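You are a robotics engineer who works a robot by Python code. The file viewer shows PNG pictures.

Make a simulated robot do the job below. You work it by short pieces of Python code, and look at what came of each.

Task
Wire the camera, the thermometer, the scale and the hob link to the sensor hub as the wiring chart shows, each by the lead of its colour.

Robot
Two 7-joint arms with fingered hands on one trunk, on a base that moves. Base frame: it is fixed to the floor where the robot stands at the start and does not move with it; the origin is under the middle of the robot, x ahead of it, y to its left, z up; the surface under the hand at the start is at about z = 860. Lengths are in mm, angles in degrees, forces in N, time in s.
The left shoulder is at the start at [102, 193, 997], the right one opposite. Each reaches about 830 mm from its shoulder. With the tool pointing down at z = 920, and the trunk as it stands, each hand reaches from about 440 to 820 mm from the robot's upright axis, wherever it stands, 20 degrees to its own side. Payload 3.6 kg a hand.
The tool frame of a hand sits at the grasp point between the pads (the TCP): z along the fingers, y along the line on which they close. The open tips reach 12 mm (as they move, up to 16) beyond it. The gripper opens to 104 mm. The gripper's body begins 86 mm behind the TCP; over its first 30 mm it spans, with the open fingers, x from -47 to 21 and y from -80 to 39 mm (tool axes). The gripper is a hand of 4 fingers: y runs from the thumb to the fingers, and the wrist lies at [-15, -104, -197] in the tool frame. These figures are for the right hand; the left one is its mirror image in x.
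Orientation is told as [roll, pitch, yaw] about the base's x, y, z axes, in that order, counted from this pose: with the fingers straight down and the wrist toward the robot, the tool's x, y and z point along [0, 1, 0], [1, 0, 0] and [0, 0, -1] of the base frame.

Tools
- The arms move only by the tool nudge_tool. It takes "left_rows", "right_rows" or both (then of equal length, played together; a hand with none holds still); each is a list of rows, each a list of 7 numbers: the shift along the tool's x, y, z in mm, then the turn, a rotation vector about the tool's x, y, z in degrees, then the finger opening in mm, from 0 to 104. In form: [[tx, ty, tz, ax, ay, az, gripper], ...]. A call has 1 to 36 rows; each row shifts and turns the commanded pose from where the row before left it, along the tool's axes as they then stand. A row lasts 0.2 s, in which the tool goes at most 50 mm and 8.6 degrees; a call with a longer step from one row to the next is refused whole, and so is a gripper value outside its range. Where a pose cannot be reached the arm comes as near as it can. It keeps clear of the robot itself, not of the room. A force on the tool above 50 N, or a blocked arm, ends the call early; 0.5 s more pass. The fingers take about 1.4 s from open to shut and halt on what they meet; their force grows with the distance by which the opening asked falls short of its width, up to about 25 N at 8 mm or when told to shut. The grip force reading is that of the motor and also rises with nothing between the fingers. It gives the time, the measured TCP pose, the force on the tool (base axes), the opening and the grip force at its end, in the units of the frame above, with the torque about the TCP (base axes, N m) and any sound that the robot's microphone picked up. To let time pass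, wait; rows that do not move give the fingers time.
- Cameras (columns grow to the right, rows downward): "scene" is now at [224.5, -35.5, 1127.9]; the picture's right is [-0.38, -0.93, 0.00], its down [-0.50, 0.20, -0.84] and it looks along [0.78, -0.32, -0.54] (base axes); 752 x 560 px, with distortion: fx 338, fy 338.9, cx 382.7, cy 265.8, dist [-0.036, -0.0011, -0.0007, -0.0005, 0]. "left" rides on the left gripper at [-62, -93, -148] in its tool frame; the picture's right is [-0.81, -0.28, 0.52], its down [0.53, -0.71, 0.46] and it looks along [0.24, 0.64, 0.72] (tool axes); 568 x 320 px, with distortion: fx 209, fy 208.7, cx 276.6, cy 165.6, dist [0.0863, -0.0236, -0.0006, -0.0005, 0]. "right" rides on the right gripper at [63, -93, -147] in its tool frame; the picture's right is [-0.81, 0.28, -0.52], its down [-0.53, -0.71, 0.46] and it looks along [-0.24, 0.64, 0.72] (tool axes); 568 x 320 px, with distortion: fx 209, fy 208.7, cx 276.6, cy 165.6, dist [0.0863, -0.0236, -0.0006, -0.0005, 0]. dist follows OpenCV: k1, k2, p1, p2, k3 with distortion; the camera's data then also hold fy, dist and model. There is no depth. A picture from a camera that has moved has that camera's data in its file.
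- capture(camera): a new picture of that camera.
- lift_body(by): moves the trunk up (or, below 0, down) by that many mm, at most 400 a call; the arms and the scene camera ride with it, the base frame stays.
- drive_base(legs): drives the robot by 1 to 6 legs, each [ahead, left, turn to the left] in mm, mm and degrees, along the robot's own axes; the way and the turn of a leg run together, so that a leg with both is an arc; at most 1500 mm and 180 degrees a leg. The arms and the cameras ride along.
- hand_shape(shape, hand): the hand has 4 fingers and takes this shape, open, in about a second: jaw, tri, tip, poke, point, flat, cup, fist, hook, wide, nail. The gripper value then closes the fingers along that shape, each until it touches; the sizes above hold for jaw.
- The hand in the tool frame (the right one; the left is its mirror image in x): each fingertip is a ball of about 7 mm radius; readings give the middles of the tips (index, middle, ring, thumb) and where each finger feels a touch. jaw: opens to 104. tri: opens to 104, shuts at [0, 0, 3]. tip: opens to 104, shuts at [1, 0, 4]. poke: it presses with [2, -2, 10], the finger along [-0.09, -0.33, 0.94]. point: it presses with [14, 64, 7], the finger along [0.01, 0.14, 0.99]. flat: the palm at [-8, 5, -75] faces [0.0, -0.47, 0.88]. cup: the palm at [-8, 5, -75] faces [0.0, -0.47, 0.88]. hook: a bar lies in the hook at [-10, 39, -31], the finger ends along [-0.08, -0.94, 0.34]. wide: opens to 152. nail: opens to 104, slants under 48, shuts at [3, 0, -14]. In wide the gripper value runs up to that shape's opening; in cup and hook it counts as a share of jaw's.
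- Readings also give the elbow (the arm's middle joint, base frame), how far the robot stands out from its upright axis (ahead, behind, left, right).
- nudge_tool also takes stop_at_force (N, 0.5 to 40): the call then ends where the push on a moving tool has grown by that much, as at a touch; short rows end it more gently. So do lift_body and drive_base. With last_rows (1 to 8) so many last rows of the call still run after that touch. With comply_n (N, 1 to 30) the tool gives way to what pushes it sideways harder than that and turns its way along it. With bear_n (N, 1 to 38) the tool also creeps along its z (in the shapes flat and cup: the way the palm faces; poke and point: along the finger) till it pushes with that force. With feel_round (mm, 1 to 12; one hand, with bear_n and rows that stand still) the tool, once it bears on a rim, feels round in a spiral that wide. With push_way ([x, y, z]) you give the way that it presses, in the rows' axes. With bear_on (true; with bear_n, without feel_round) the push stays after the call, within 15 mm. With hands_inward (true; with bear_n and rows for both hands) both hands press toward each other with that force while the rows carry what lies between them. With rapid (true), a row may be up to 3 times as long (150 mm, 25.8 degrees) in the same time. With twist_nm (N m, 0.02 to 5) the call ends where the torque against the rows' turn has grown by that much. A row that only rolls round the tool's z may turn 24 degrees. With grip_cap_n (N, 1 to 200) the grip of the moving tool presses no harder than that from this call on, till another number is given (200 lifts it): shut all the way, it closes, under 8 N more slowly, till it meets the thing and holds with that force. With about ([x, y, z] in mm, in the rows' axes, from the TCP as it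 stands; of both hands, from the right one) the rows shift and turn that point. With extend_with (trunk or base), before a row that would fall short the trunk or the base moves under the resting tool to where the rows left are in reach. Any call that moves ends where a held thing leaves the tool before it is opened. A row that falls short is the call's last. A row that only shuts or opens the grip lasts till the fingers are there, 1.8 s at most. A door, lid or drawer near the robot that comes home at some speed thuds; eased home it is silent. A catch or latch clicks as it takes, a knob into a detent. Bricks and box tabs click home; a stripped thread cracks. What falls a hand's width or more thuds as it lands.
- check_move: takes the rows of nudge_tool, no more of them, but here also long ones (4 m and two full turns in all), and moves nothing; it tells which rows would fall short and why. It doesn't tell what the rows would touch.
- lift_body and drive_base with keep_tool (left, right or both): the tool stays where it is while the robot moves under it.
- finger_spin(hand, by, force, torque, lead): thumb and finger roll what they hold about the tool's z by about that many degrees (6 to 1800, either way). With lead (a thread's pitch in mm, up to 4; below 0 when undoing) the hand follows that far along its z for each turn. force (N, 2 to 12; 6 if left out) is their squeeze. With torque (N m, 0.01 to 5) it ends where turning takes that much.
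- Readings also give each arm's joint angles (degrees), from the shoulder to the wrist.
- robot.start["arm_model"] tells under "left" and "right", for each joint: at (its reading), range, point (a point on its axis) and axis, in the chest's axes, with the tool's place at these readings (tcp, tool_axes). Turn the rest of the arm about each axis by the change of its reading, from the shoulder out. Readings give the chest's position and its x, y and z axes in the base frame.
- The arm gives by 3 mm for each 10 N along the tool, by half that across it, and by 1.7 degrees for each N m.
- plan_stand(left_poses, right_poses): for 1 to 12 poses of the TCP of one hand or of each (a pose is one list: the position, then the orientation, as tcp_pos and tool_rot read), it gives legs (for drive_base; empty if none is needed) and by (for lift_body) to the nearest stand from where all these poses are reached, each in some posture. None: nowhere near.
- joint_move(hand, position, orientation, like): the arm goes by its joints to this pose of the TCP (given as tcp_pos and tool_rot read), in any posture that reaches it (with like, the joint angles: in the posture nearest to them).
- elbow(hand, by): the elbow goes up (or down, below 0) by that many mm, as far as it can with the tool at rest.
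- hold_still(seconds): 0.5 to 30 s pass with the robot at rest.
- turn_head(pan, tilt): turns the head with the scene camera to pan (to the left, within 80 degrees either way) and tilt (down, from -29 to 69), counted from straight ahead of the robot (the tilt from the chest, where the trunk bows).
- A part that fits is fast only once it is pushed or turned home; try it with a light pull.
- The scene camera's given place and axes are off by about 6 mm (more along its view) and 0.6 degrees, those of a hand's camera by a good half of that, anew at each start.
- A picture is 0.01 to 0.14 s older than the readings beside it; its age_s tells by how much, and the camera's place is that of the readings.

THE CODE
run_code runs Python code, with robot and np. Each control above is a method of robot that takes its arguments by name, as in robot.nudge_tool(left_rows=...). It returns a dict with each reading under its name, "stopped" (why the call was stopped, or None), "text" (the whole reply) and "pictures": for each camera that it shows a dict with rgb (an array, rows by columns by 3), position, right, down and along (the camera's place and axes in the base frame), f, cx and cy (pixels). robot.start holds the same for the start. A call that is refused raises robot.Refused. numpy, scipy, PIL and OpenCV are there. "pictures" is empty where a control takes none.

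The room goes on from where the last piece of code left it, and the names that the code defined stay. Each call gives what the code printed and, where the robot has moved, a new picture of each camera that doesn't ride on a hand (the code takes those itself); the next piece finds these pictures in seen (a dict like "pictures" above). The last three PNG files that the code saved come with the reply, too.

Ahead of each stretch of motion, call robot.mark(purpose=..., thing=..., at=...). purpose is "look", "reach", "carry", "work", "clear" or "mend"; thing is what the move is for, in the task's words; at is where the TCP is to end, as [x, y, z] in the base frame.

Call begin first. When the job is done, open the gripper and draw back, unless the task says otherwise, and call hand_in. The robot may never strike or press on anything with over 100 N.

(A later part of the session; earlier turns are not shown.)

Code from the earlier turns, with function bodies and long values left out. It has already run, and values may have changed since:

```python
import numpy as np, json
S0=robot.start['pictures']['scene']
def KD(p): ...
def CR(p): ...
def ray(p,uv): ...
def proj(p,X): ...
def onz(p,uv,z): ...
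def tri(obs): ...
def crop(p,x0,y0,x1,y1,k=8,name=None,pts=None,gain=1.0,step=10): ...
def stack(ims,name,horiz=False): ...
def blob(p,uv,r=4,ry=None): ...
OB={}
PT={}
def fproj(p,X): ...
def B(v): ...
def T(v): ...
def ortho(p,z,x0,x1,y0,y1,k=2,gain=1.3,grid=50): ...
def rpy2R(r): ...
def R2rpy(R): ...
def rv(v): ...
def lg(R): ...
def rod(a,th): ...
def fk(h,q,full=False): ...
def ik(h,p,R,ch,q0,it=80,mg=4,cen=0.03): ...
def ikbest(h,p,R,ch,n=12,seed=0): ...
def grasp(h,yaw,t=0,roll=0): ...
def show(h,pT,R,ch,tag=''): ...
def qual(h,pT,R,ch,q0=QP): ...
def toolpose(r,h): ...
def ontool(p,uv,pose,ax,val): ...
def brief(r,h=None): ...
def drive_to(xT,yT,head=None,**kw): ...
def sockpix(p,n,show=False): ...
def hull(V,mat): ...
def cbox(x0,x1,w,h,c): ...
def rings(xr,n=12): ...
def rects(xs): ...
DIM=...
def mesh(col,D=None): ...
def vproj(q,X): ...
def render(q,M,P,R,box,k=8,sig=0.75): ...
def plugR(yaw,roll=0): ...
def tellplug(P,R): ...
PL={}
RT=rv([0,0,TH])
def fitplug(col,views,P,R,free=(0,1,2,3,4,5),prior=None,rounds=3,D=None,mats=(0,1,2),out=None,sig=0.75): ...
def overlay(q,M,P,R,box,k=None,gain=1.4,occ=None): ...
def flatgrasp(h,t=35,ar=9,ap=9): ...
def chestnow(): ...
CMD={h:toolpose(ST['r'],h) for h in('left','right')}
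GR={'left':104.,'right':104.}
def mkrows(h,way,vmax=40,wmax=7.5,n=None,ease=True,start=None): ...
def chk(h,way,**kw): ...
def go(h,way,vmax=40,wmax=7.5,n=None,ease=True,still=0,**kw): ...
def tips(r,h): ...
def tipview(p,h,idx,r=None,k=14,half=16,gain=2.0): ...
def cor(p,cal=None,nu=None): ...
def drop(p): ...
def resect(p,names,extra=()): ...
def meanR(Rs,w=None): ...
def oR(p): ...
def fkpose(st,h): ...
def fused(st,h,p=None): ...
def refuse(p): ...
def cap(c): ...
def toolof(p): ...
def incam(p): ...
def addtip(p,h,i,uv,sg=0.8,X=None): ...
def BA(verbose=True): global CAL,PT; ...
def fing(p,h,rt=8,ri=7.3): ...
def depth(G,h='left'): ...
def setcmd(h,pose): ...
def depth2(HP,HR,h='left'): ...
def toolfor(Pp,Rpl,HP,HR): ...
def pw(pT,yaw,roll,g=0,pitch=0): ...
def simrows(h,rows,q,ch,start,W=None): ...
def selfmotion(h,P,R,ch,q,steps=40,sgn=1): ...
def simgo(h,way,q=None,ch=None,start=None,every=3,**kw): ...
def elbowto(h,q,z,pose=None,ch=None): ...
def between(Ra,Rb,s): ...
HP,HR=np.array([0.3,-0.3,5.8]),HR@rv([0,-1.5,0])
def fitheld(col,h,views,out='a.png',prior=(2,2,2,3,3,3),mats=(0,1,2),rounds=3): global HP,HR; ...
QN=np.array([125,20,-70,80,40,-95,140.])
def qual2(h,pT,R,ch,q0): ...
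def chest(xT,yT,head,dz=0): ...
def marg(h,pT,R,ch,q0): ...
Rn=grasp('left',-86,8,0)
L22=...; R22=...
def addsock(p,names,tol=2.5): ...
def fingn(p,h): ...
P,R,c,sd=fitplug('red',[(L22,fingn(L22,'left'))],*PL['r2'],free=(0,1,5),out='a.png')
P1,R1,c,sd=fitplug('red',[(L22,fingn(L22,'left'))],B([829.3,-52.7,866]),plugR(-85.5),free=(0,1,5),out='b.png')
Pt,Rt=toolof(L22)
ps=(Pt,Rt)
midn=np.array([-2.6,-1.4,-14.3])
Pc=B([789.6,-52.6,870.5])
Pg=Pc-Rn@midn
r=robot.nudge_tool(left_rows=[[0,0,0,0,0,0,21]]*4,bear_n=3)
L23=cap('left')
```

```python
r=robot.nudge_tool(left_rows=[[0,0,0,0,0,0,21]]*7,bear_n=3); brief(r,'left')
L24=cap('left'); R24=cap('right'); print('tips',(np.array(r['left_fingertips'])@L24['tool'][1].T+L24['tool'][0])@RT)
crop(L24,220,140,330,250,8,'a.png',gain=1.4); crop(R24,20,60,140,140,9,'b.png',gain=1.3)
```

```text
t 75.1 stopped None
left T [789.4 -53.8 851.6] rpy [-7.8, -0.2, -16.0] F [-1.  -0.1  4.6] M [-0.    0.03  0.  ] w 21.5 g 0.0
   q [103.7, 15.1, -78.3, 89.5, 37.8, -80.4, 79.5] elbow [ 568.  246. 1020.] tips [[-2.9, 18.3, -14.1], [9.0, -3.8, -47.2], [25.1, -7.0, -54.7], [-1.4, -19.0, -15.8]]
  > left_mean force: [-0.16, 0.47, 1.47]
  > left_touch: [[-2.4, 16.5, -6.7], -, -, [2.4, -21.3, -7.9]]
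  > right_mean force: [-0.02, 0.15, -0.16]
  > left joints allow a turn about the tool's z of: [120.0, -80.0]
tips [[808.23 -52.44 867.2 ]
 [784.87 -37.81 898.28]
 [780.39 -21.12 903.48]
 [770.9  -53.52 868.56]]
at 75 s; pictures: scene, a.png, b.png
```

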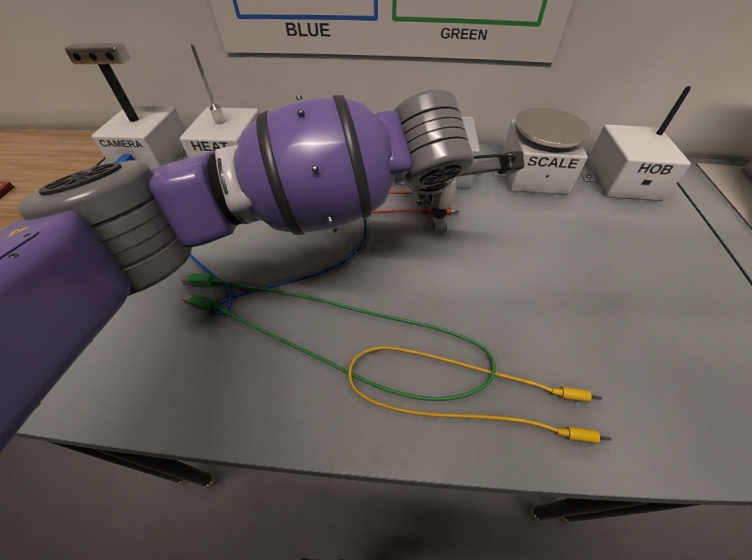

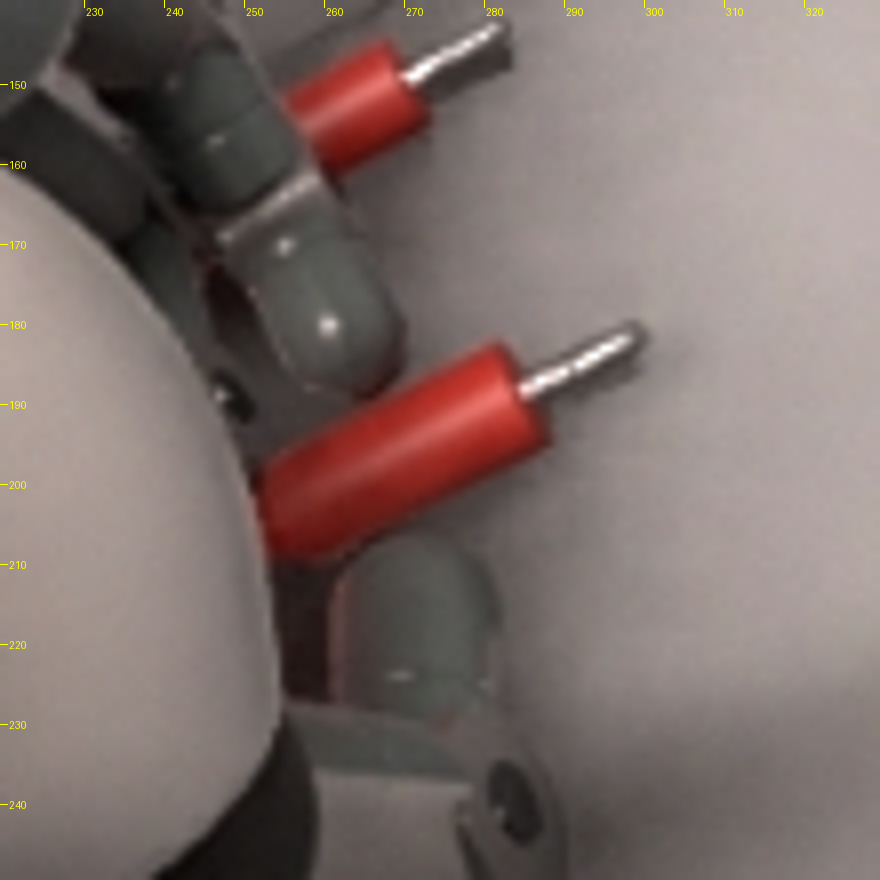

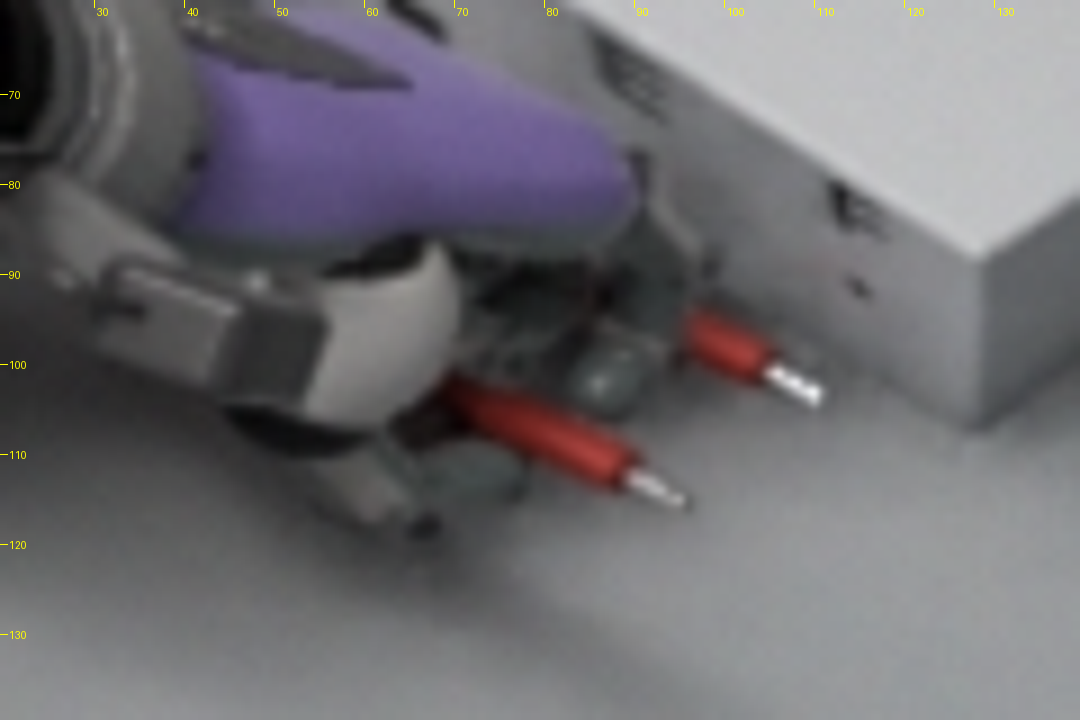

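```python
r=robot.nudge_tool(left_rows=[[0,0,0,0,0,0,0]],bear_n=3,grip_cap_n=5); GR['left']=0; brief(r,'left')
L25=cap('left'); setcmd('left',L25['tool']); P0_,R0_=CMD['left']
robot.mark(purpose='carry',thing='red lead (hub end) to socket A',at=B([840,181,882]).tolist())
r=go('left',[(P0_+B([-3,0,24]),R0_,0)],vmax=8,ease=False,grip_cap_n=20)
L26=cap('left'); R26=cap('right'); S26=cap('scene')
stack([crop(L25,230,160,320,240,8,gain=1.4),crop(L26,230,160,320,240,8,gain=1.4)],'a.png',True); crop(R26,20,60,140,140,9,'b.png',gain=1.3)
```

```text
t 75.8 stopped None
left T [789.4 -53.8 851.7] rpy [-7.8, -0.1, -16.0] F [ 0.7 -1.   3.1] M [0.   0.02 0.04] w 12.0 g 0.8
   q [103.8, 15.1, -78.3, 89.4, 37.9, -80.5, 79.4] elbow [ 568.  246. 1020.] tips [[-2.8, 11.0, -13.9], [9.0, -3.8, -47.2], [25.1, -7.0, -54.7], [-1.5, -13.5, -14.7]]
  > left_touch: [[-3.6, 8.8, -9.0], -, -, [0.0, -11.4, -11.3]]
  > left joints allow a turn about the tool's z of: [120.0, -80.0]
t 77.1 stopped None
left T [787.7 -53.8 875.6] rpy [-7.9, -0.1, -16.0] F [-0.3 -1.  -0.3] M [ 0.01 -0.01  0.02] w 6.6 g 19.7
   q [105.4, 15.2, -76.6, 91.0, 39.6, -83.2, 78.9] elbow [ 568.  245. 1030.] tips [[-4.2, 9.3, -13.9], [9.2, -2.7, -56.9], [24.9, -6.5, -63.1], [-1.6, -11.3, -15.8]]
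  > left_touch: [[-3.0, 5.3, -13.9], -, -, [-2.8, -5.7, -14.5]]
  > left joints allow a turn about the tool's z of: [120.0, -90.0]
   rows 4 err [ 0.4  -1.28 -1.34] [-0.08  0.    0.07]
at 77 s; pictures: scene, a.png, b.png
```

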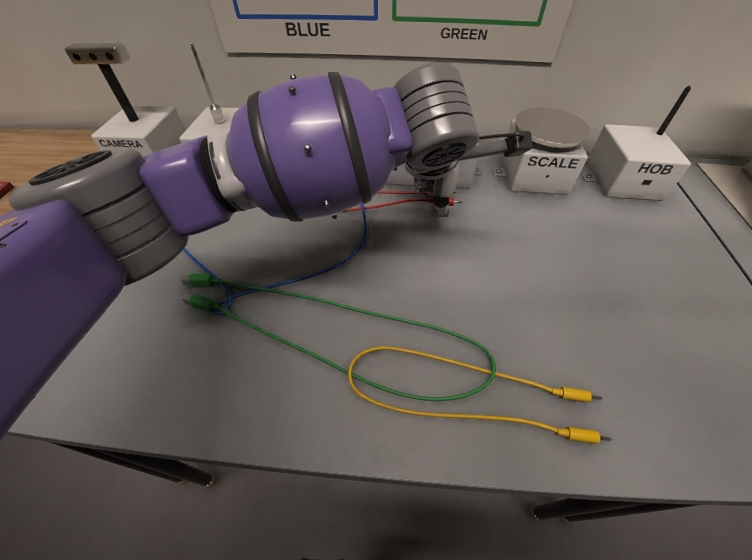

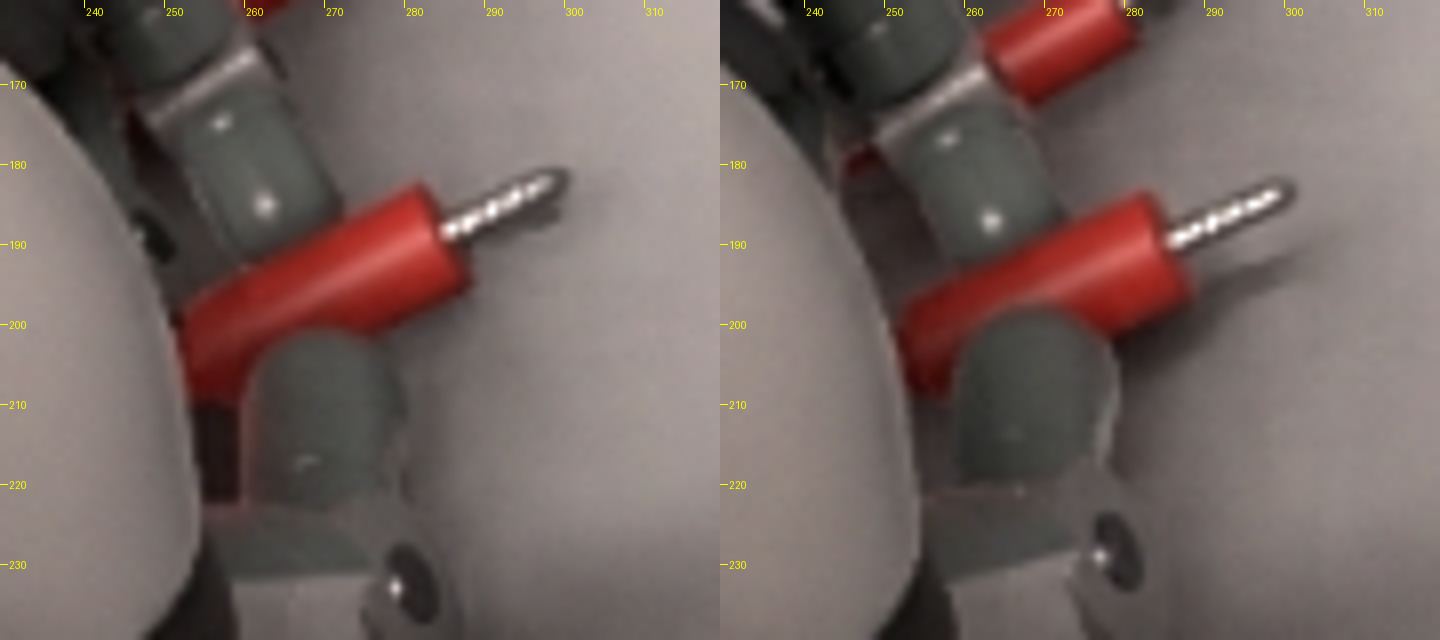

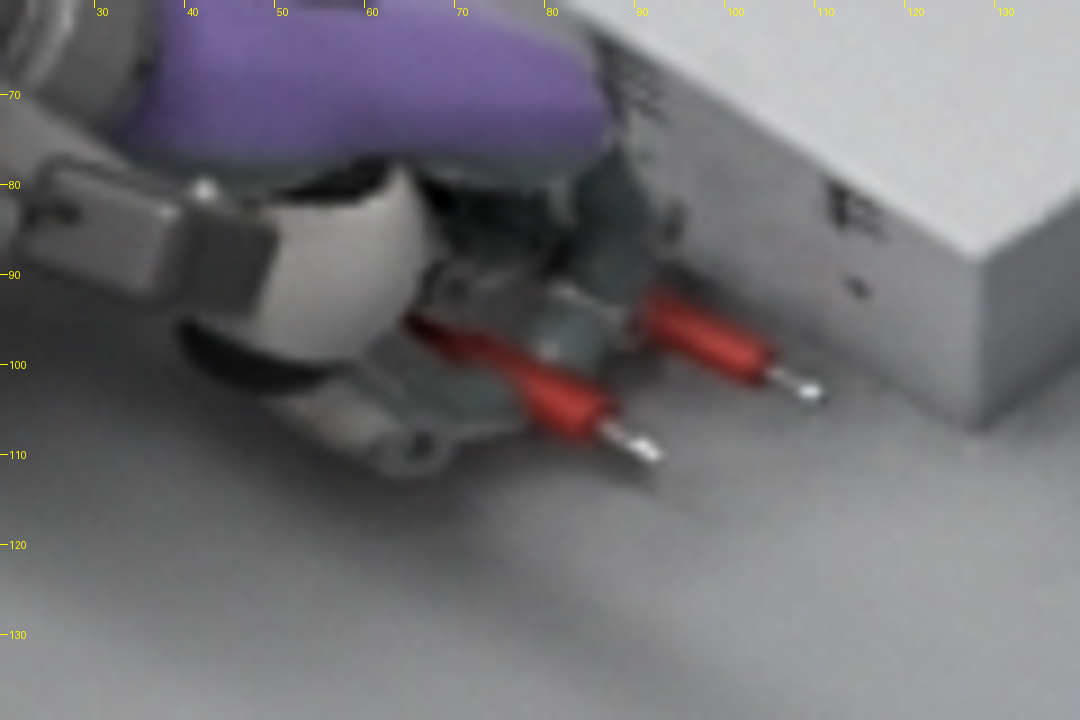

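```python
way=[(B([760,-120,935]),grasp('left',-84,8,0),0),(B([700,-185,1060]),grasp('left',-80,8,0),0)]
simgo('left',way,every=0); rr=chk('left',way)
if 'every row' in rr['text']:
    r=go('left',way,vmax=28)
    L27=cap('left'); R27=cap('right'); S27=cap('scene')
    crop(L27,0,0,568,320,2,'a.png',step=50,gain=1.3); crop(R27,0,0,284,200,4,'b.png',step=50,gain=1.3)
```

```text
min elbow z 1039 max err 0.0 0.0 min margin 5.9 end [ 125.  -11.  -66.   81.   49. -109.   90.]
8 rows: every row is in reach
left fingertips at the last pose, as now bent (base frame): [[601.0, -421.0, 1074.0], [593.0, -400.0, 1115.0], [593.0, -383.0, 1120.0], [582.0, -415.0, 1076.0]]
t 79.8 stopped None
left T [ 702.1 -184.2 1059.6] rpy [-8.4, 0.3, -10.7] F [-0.4 -0.3 -0.7] M [-0.02  0.03  0.01] w 6.1 g 20.4
   q [138.0, -6.9, -81.9, 80.7, 67.3, -95.8, 97.5] elbow [ 564.  124. 1204.] tips [[-4.2, 9.3, -13.9], [9.2, -1.9, -59.0], [25.0, -4.9, -65.8], [-1.6, -11.3, -15.8]]
  > left_touch: [[-3.4, 5.0, -14.3], -, -, [-3.5, -6.3, -15.1]]
  > left joints allow a turn about the tool's z of: [140.0, -30.0]
   rows 11 err [ 2.05  0.76 -0.4 ] [-0.45  0.23 -0.3 ]
at 80 s; pictures: scene, a.png, b.png
```

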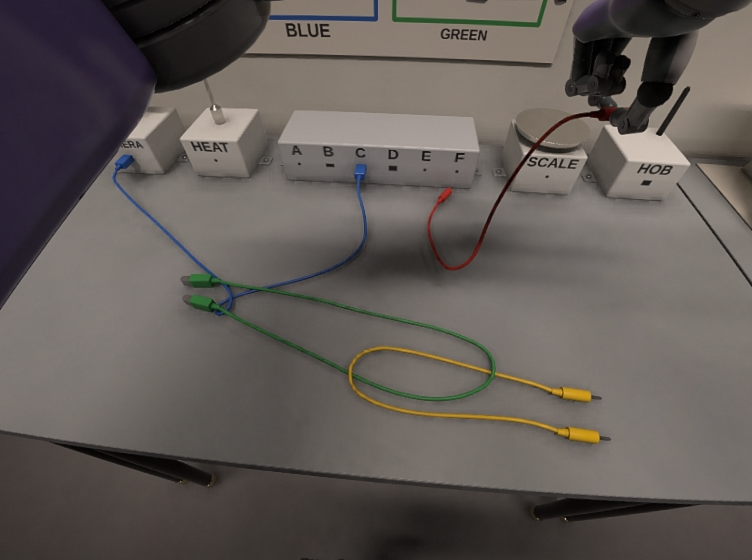

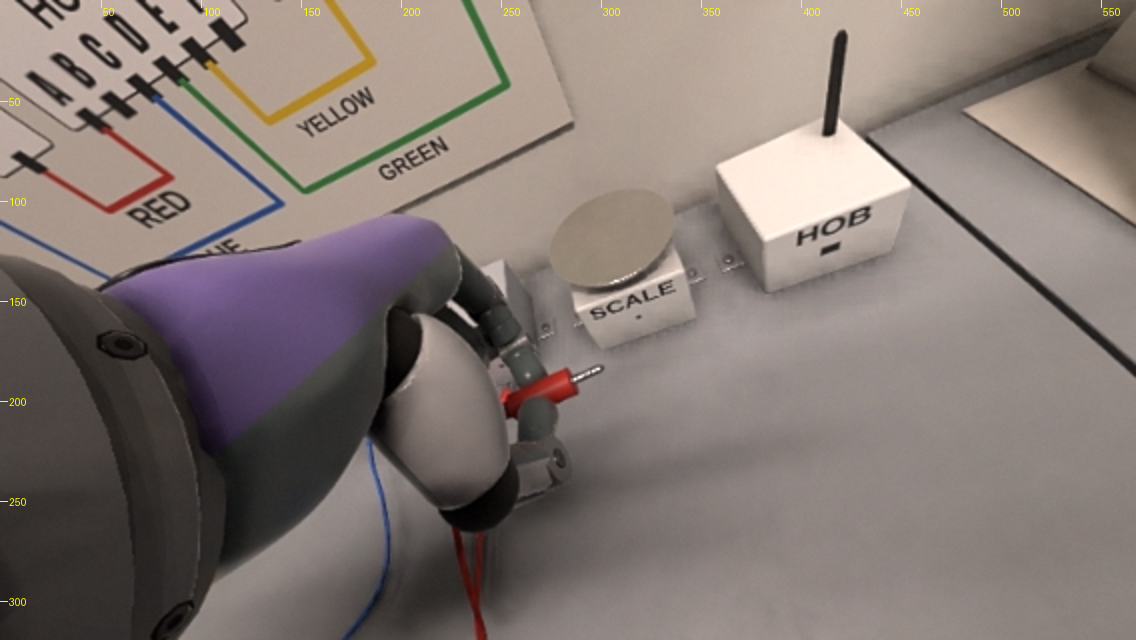

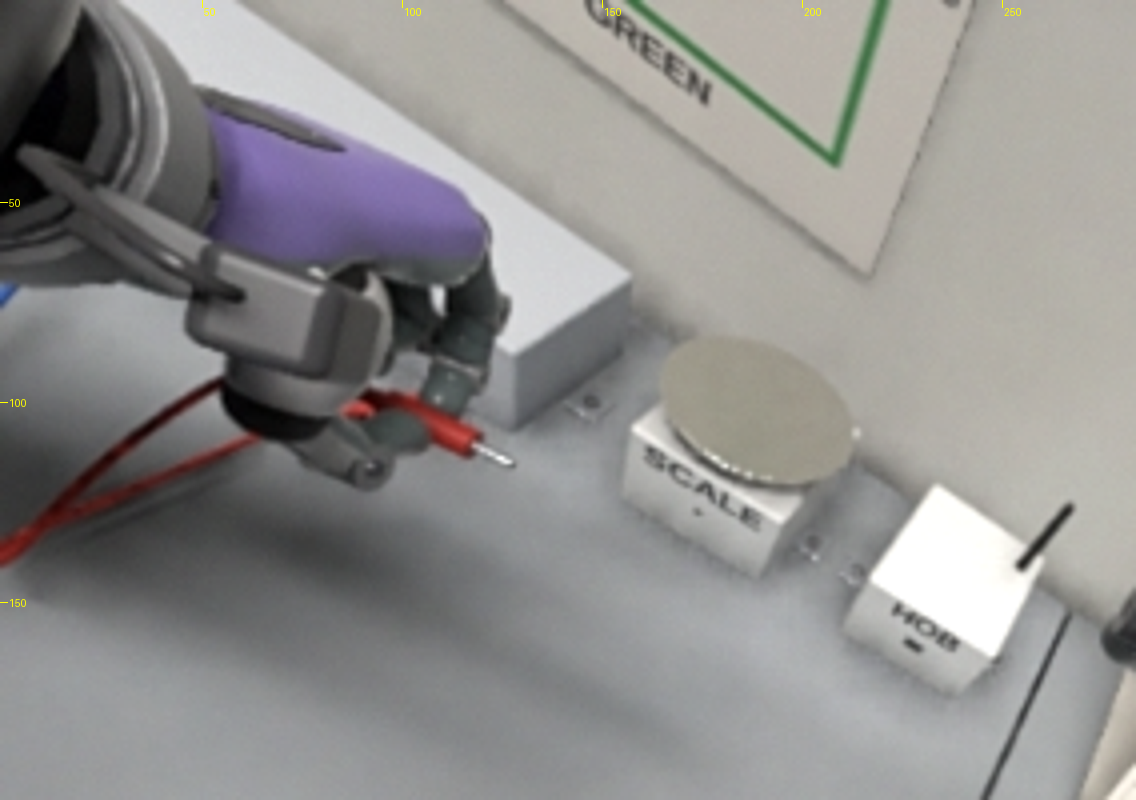

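```python
addsock(L27,['scale','hob']); addsock(S27,['heat','A','B','D','E','F','scale','hob']); addsock(R27,['scale','hob']); s=BA(0)
def fitheldr(col,h,views,out='a.png',prior=(2,2,2,3,4,4),rounds=3,mats=(0,1,2),occ2=True):
    global HP,HR
    Pt,Rt=toolof(views[0])
    V=[(views[0],fingn(views[0],h)[1:3]+[(a,b,4) for a,b,_ in fingn(views[0],h)[:1]]+[(Pt+Rt@[0,-46,-55],Pt+Rt@[0,-55,-85],20)])]+[(v,fingn(v,h)[1:3] if occ2 else []) for v in views[1:]]
    P,R,c,sd=fitplug(col,V,Pt+Rt@HP,Rt@HR,free=(0,1,2,4,5),out=out,prior=prior,mats=mats,rounds=rounds); print(tellplug(P,R),c,sd)
    HP,HR=Rt.T@(P-Pt),Rt.T@R; tl=DIM[col]['L']/2+DIM[col]['tl']
    print('tip',T(P+R@[tl,0,0]),'in hand',HP,HR[:,0],'tip in hand',HP+HR[:,0]*tl); return P,R
HR=grasp('left',0,8,0).T@RT; HP=np.array([-5.5,-1,-13])
P,R=fitheldr('red','left',[L27,S27,R27],rounds=4)
P1,R1,c,sd=fitplug('red',[(S27,[])],B([828,-55,866]),plugR(-30),free=(0,1,5),out='b.png',rounds=5); print('r1',tellplug(P1,R1),c,sd)
```

```text
left scale [-0.2  0.2]; hob [-0.   0.3]
scene heat [ 0.3 -0.1]; A [ 0.3 -0.3]; B [ 0.2 -0.3]; D [ 0.2 -0.3]; E [ 0.  -0.2]; F [ 0.1 -0.2]; scale [-0.  -0.4]; hob [-0.1 -0.3]
right scale [ 0.5 -0.7]; hob [ 0.2 -1.1]
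T [ 701.8 -187.7 1072.5] roll -0.3 pitch(down) 0.5 yaw -81.3 672.4 [0.09 0.12 0.15 0.55 0.53]
tip [ 706.06 -215.37 1072.27] in hand [ -5.48  -1.11 -12.57] [-0.99 -0.02  0.15] tip in hand [-33.15  -1.64  -8.29]
r1 T [832.3 -62.8 866. ] roll 0.0 pitch(down) 0.0 yaw -29.8 69.9 [0.35 0.18 0.66]
at 80 s; pictures: a.png, b.png
```

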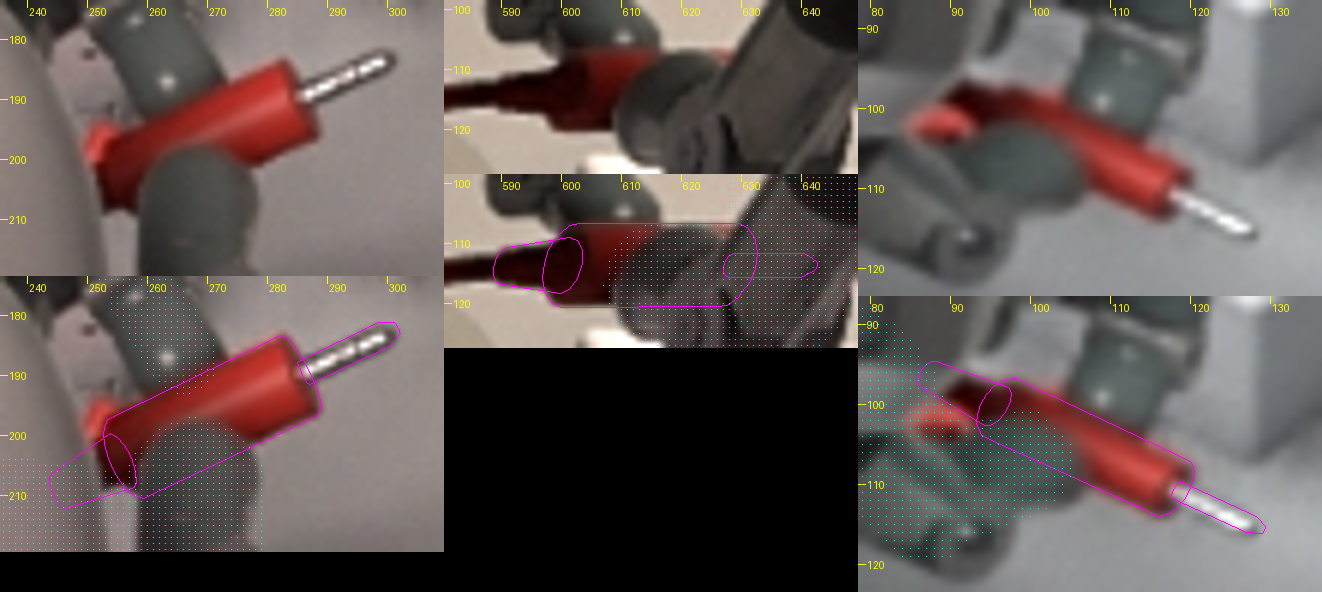

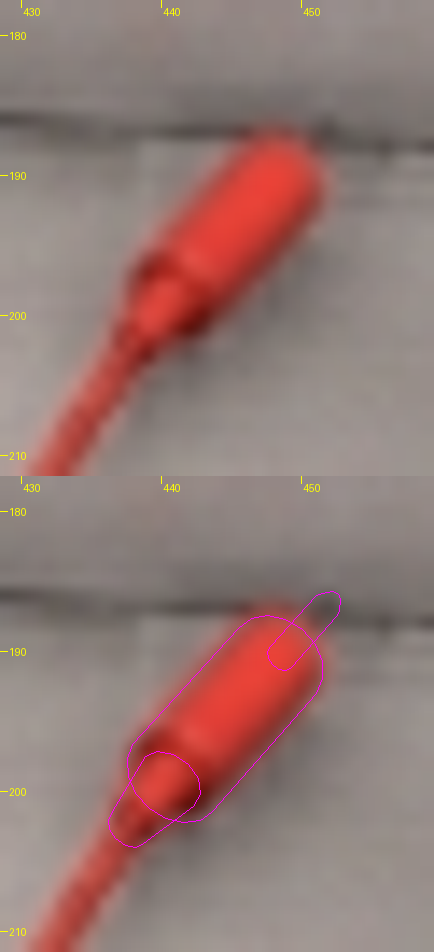

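```python
def trace(p,pts,z=862): 
    X=np.array([T(onz(cor(p),uv,z)) for uv in pts]); return X,np.linalg.norm(np.diff(X,axis=0),axis=1).sum()
X,Lr=trace(S0,[(409,205.8),(380,207),(350,206.5),(330,206.7),(320,207.8),(314,210),(310,214.5),(311.5,218),(317,219.7),(330,219.8),(360,218.6),(385,216.3),(413,214)]); print('red cord',Lr)
def pr(pT,yaw,roll=0,g=0,pitch=0,h='left'):
    sg=1 if h=='right' else -1
    return (*toolfor(B(pT),RT@rv([0,0,yaw])@rv([0,pitch,0])@rv([sg*roll,0,0]),HP,HR),g)
setcmd('left',toolof(L27)); HEAT=T(PT['heat'])
for via,yaw in(([520,270,1000],-55),([500,290,980],-60),([530,310,970],-55)):
    way=[pr([600,40,1050],-70),pr(via,yaw)]
    rel=np.array(via)-24*np.array([np.cos(np.radians(yaw)),np.sin(np.radians(yaw)),0]); print(via,'span',np.linalg.norm(rel-[811.5,-51,866]).round())
    q=simgo('left',way,every=0); rr=chk('left',way)
    way2=[pr([690,315,950],-25,8),pr([HEAT[0]-28-25,HEAT[1],HEAT[2]+4],0,12),pr([HEAT[0]-14,HEAT[1],HEAT[2]],0,12)]
    simgo('left',way2,q,start=way[-1][:2],every=0)
for y in(-35,):
    print(marg('left',[797,-37,853],grasp('left',-43,8,0),chestnow(),QN))
```

```text
red cord 413.30230905829853
[520, 270, 1000] span 477.0
  min elbow z 1110 max err 47.7 15.1 min margin 1.0 end [  98.   82.  -38.  138.   86. -107.   88.]
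15 rows: left hand would fall short: row 10, 11, 12, 13, 14, 15 (row 10: joint 4 at its end (1 is at the shoulder); short by 40.0 mm and 2.0 degrees; the last pose is in reach with the trunk moved by -150.0 mm; with extend_with the robot looks for a place from which the rows are in reach)
left fingertips at the last pose, as now bent (base frame): [[587.0, 76.0, 1002.0], [571.0, 92.0, 1044.0], [564.0, 108.0, 1048.0], [567.0, 73.0, 1003.0]]
  min elbow z 1039 max err 39.0 12.5 min margin 1.0 end [ 104.   37.  -61.   68.   43. -105.  114.]
[500, 290, 980] span 499.0
  min elbow z 1103 max err 54.8 17.3 min margin 1.0 end [ 79. 107. -35. 137.  93. -74.  69.]
16 rows: left hand would fall short: row 10, 11, 12, 13, 14, 15, 16 (row 10: joint 4 at its end (1 is at the shoulder); short by 39.0 mm and 1.0 degrees; the last pose is in reach with the trunk moved by -200.0 mm; with extend_with the robot looks for a place from which the rows are in reach)
left fingertips at the last pose, as now bent (base frame): [[576.0, 101.0, 982.0], [561.0, 118.0, 1024.0], [555.0, 134.0, 1028.0], [556.0, 99.0, 983.0]]
  min elbow z 1034 max err 45.9 14.7 min margin 1.0 end [ 105.   37.  -62.   68.   44. -104.  114.]
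[530, 310, 970] span 493.0
  min elbow z 1120 max err 37.0 11.9 min margin 3.0 end [103. 100. -58. 141.  78. -83.  80.]
17 rows: left hand would fall short: row 10, 11, 12, 13, 14, 15, 16, 17 (row 10: joint 4 at its end (1 is at the shoulder); short by 18.0 mm and 1.0 degrees; the last pose is in reach with the trunk moved by 150.0 mm; with extend_with the robot looks for a place from which the rows are in reach)
left fingertips at the last pose, as now bent (base frame): [[610.0, 110.0, 972.0], [594.0, 126.0, 1014.0], [587.0, 142.0, 1019.0], [590.0, 107.0, 974.0]]
  min elbow z 1041 max err 26.1 8.3 min margin 2.1 end [ 105.   37.  -61.   68.   44. -104.  114.]
(np.float64(13.996154268235529), np.float64(1052.8749633121759), array([ 110.27,    3.26,  -86.42,   75.46,   41.84, -101.  ,  117.89]))
at 81 s; pictures: scene
```

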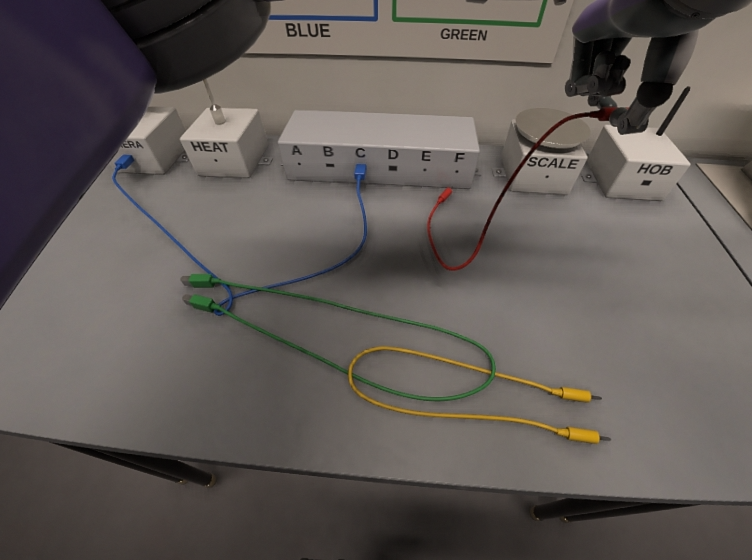

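```python
way=[pr([665,40,1040],-62),pr([600,308,985],-40)]
q=simgo('left',way,every=0); rr=chk('left',way)
way2=[pr([730,322,940],-18,8),pr([HEAT[0]-28-25,HEAT[1],HEAT[2]+4],0,12),pr([HEAT[0]-14,HEAT[1],HEAT[2]],0,12)]
simgo('left',way2,q,start=way[-1][:2],every=0)
if 'every row' in rr['text']:
    robot.mark(purpose='carry',thing='red lead to the thermometer',at=way2[-1][0].tolist())
    r=go('left',way,vmax=32)
    L28=cap('left'); R28=cap('right'); S28=cap('scene')
    crop(L28,0,0,568,320,2,'a.png',step=50,gain=1.3); crop(R28,0,0,284,200,4,'b.png',step=50,gain=1.3)
```

```text
min elbow z 1127 max err 4.3 1.3 min margin 1.9 end [ 130.   82.  -85.  142.   64. -103.  108.]
16 rows: every row is in reach
left fingertips at the last pose, as now bent (base frame): [[674.0, 86.0, 987.0], [654.0, 98.0, 1029.0], [643.0, 111.0, 1034.0], [656.0, 78.0, 988.0]]
  min elbow z 1103 max err 0.0 0.0 min margin 4.9 end [119.  40. -89.  68.  63. -94. 122.]
t 85.1 stopped None
left T [597.5 310.1 973.8] rpy [-9.0, 0.0, 31.0] F [ 0.  -1.5 -0.5] M [0.02 0.01 0.  ] w 6.0 g 20.1
   q [136.9, 82.7, -93.0, 144.0, 63.1, -101.4, 110.4] elbow [ 334.  496. 1135.] tips [[-4.2, 9.3, -13.9], [9.2, -1.9, -59.0], [24.7, -3.2, -65.6], [-3.3, -10.8, -16.0]]
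  > left_touch: [[-3.5, 4.4, -13.7], -, -, [-3.1, -7.4, -15.1]]
  > left joints allow a turn about the tool's z of: [0.0, -60.0]
   rows 20 err [-0.51 -0.95  2.06] [-0.13 -0.16  0.33]
at 85 s; pictures: scene, a.png, b.png
```

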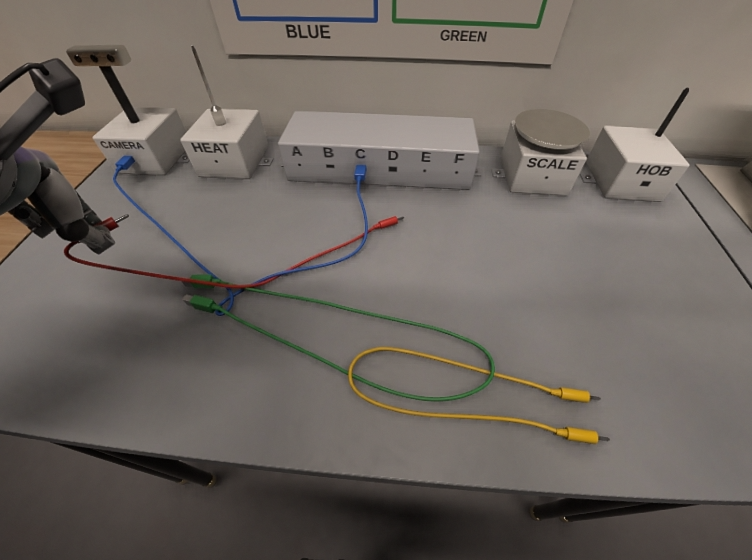

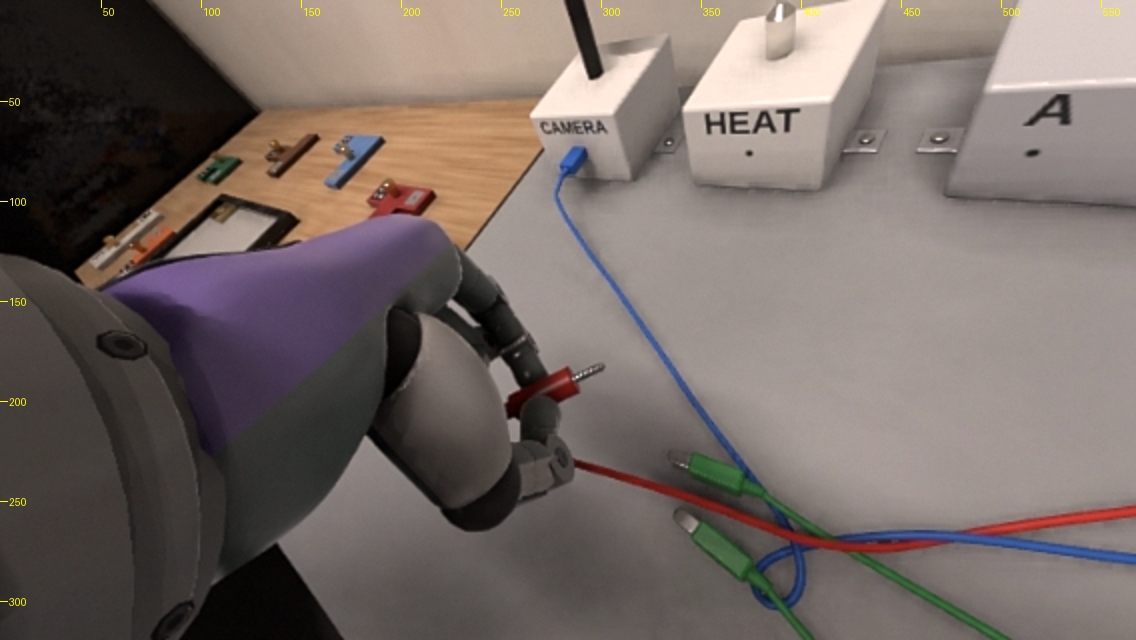

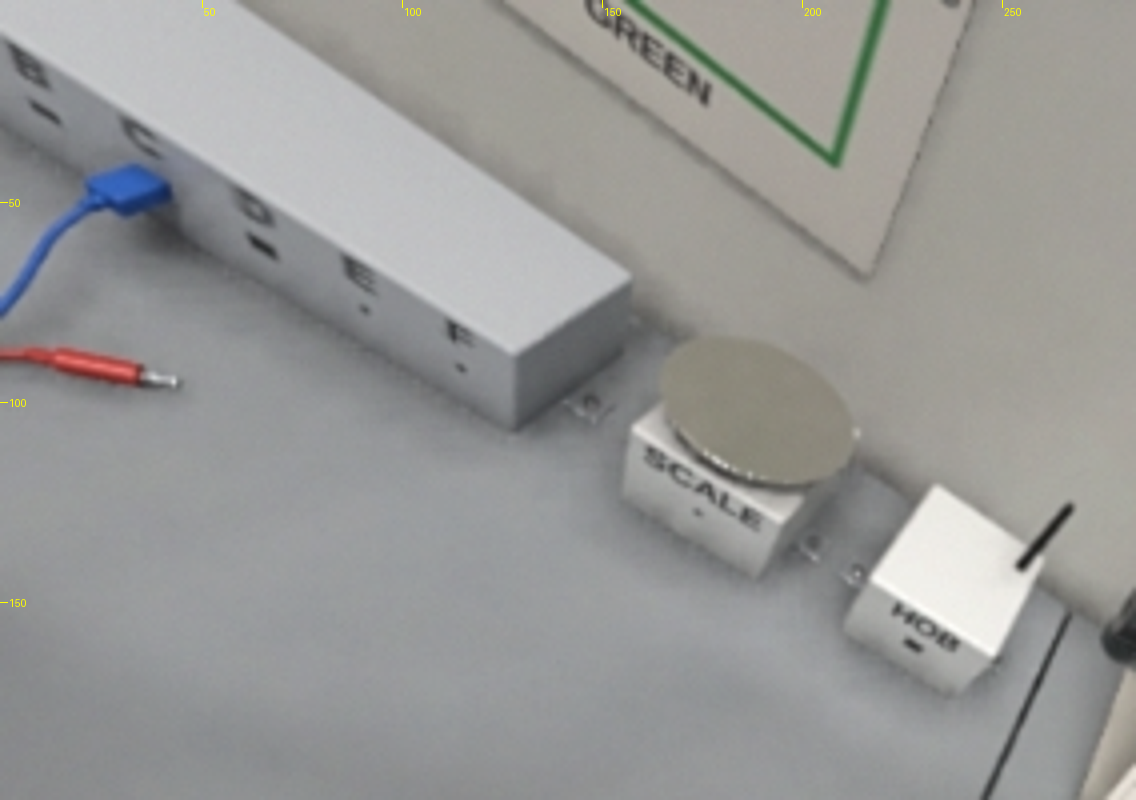

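```python
crop(S28,170,195,420,330,6,'a.png',gain=1.4,step=20)
crop(L28,320,210,568,320,6,'b.png',gain=1.4,step=20)
addsock(S28,['heat','A','B','D','E','F','scale','hob']); addsock(L28,['heat','A']); s=BA(0)
P1,R1,c,sd=fitplug('red',[(S28,[]),(R28,[])],onz(cor(S28),(390,221),866),plugR(-60),free=(0,1,5),rounds=4); print('r1',tellplug(P1,R1),c,sd); PL['r1']=(P1,R1)
print(trace(S28,[(359,185),(361,200),(366,220),(366,238),(358,253),(335,263),(300,269),(265,279)])[0].round())
```

```text
scene heat [ 0.2 -0.2]; A [ 0.1 -0.3]; B [ 0.1 -0.4]; D [ 0.1 -0.3]; E [-0.  -0.3]; F [ 0.1 -0.2]; scale [-0.  -0.4]; hob [-0.1 -0.3]
left heat [-0.1  0.7]; A [-0.1  0.9]
r1 T [760.7  26.  866. ] roll 0.0 pitch(down) 0.0 yaw -59.5 256.9 [0.12 0.09 0.43]
[[854.  82. 862.]
 [815.  74. 862.]
 [767.  60. 862.]
 [729.  55. 862.]
 [698.  63. 862.]
 [677.  93. 862.]
 [663. 139. 862.]
 [642. 182. 862.]]
at 85 s; pictures: a.png, b.png
```

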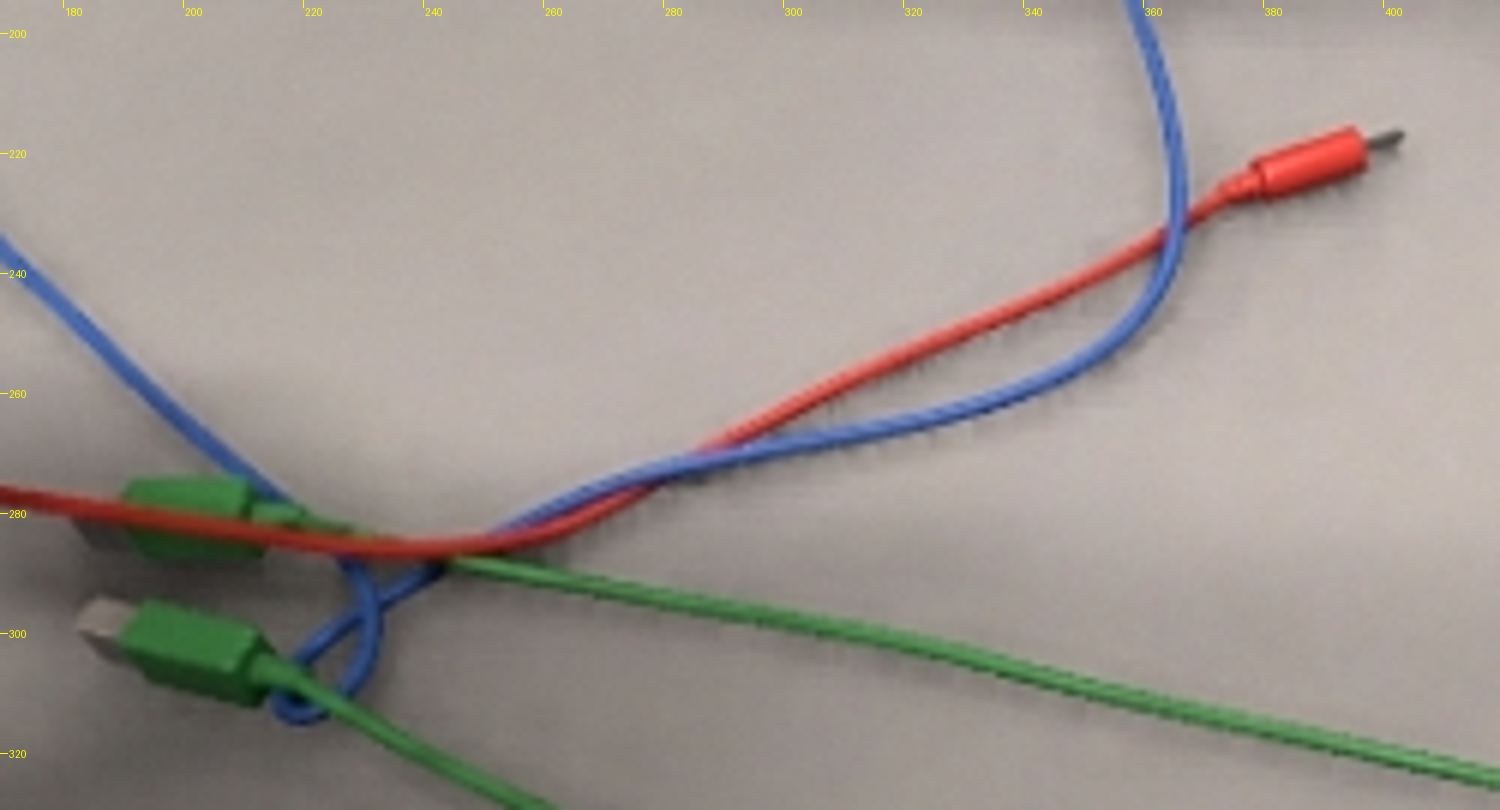

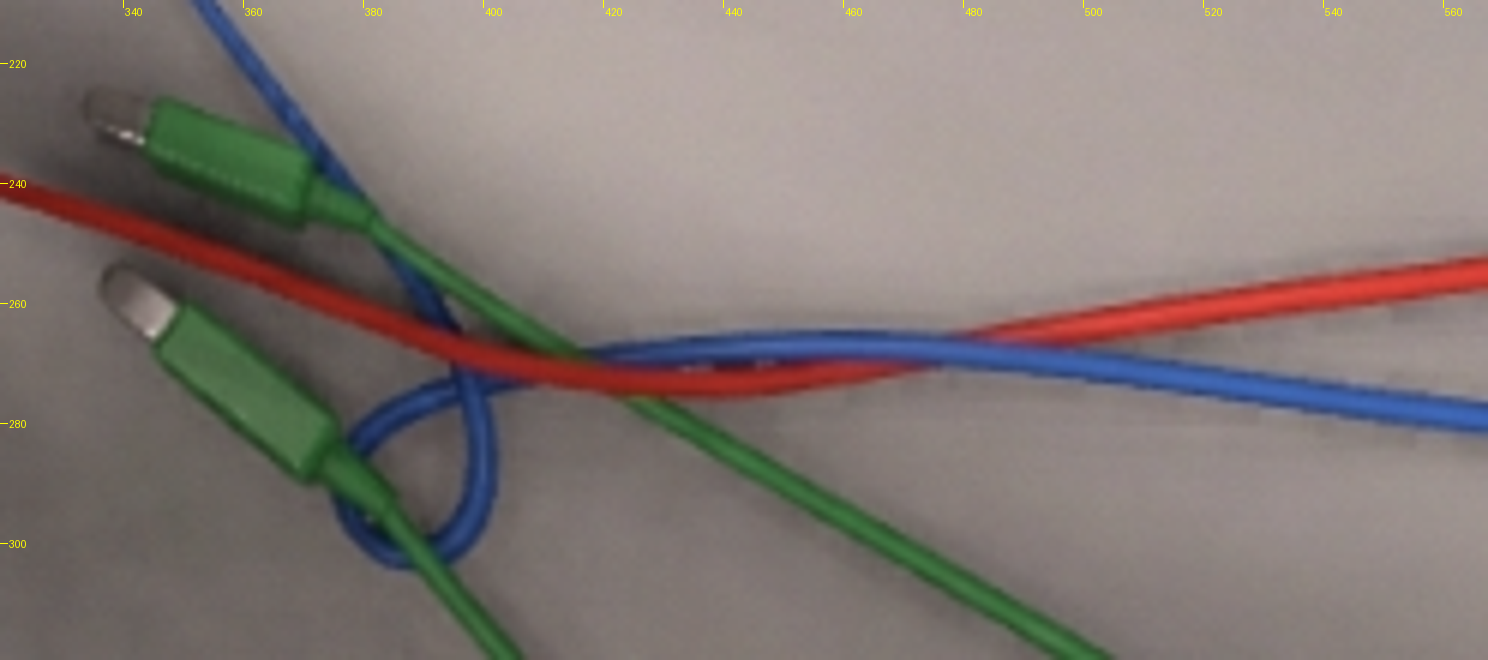

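```python
setcmd('left',toolof(L28)); HEAT=T(PT['heat'])
way2=[pr([730,322,940],-18,8),pr([HEAT[0]-28-28,HEAT[1],HEAT[2]+5],0,12),pr([HEAT[0]-28-5.5,HEAT[1],HEAT[2]],0,12)]
rr=chk('left',way2)
r=go('left',way2,vmax=25)
L29=cap('left'); S29=cap('scene')
addsock(S29,['B','D','E','F','scale','hob','A']); s=BA(0)
P,R=fitheldr('red','left',[L29,S29],prior=(.7,.7,.7,1,1.5,1.5)); print('socket',T(PT['heat']))
crop(L29,0,0,568,320,2,'b.png',step=50,gain=1.3)
u=vproj(cor(S29),PT['heat'])[0].astype(int); crop(S29,u[0]-50,u[1]-35,u[0]+50,u[1]+40,10,'c.png',gain=1.5)
```

```text
8 rows: every row is in reach
left fingertips at the last pose, as now bent (base frame): [[884.0, 29.0, 894.0], [864.0, 34.0, 938.0], [848.0, 39.0, 943.0], [876.0, 12.0, 900.0]]
t 87.8 stopped None
left T [817.1 324.1 880. ] rpy [-8.5, 11.8, 70.4] F [ 0.  -0.3 -0.2] M [-0.01  0.02 -0.02] w 6.0 g 20.3
   q [125.2, 43.8, -99.6, 76.0, 69.2, -91.6, 127.2] elbow [ 515.  385. 1123.] tips [[-4.2, 9.3, -13.9], [9.2, -1.9, -59.0], [24.7, -3.2, -65.6], [-3.3, -10.8, -16.0]]
  > left_touch: [[-2.9, 5.3, -14.2], -, -, [-3.5, -6.8, -15.6]]
  > left joints allow a turn about the tool's z of: [90.0, -50.0]
   rows 12 err [-2.52 -0.51 -3.  ] [ 0.2   0.07 -0.31]
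scene B [ 0.2 -0.2]; D [ 0.1 -0.2]; E [ 0.  -0.2]; F [ 0.2 -0.3]; scale [-0.  -0.3]; hob [-0.1 -0.3]; A [ 0.1 -0.1]
T [820.7 325.2 894.6] roll -11.9 pitch(down) 1.5 yaw -0.2 145.4 [0.14 0.23 0.26 0.9  0.77]
tip [848.73 325.08 893.87] in hand [ -5.93  -1.29 -12.79] [-0.98 -0.01  0.18] tip in hand [-33.49  -1.64  -7.87]
socket [856.6  326.38 896.19]
at 88 s; pictures: scene, a.png, b.png, c.png
```

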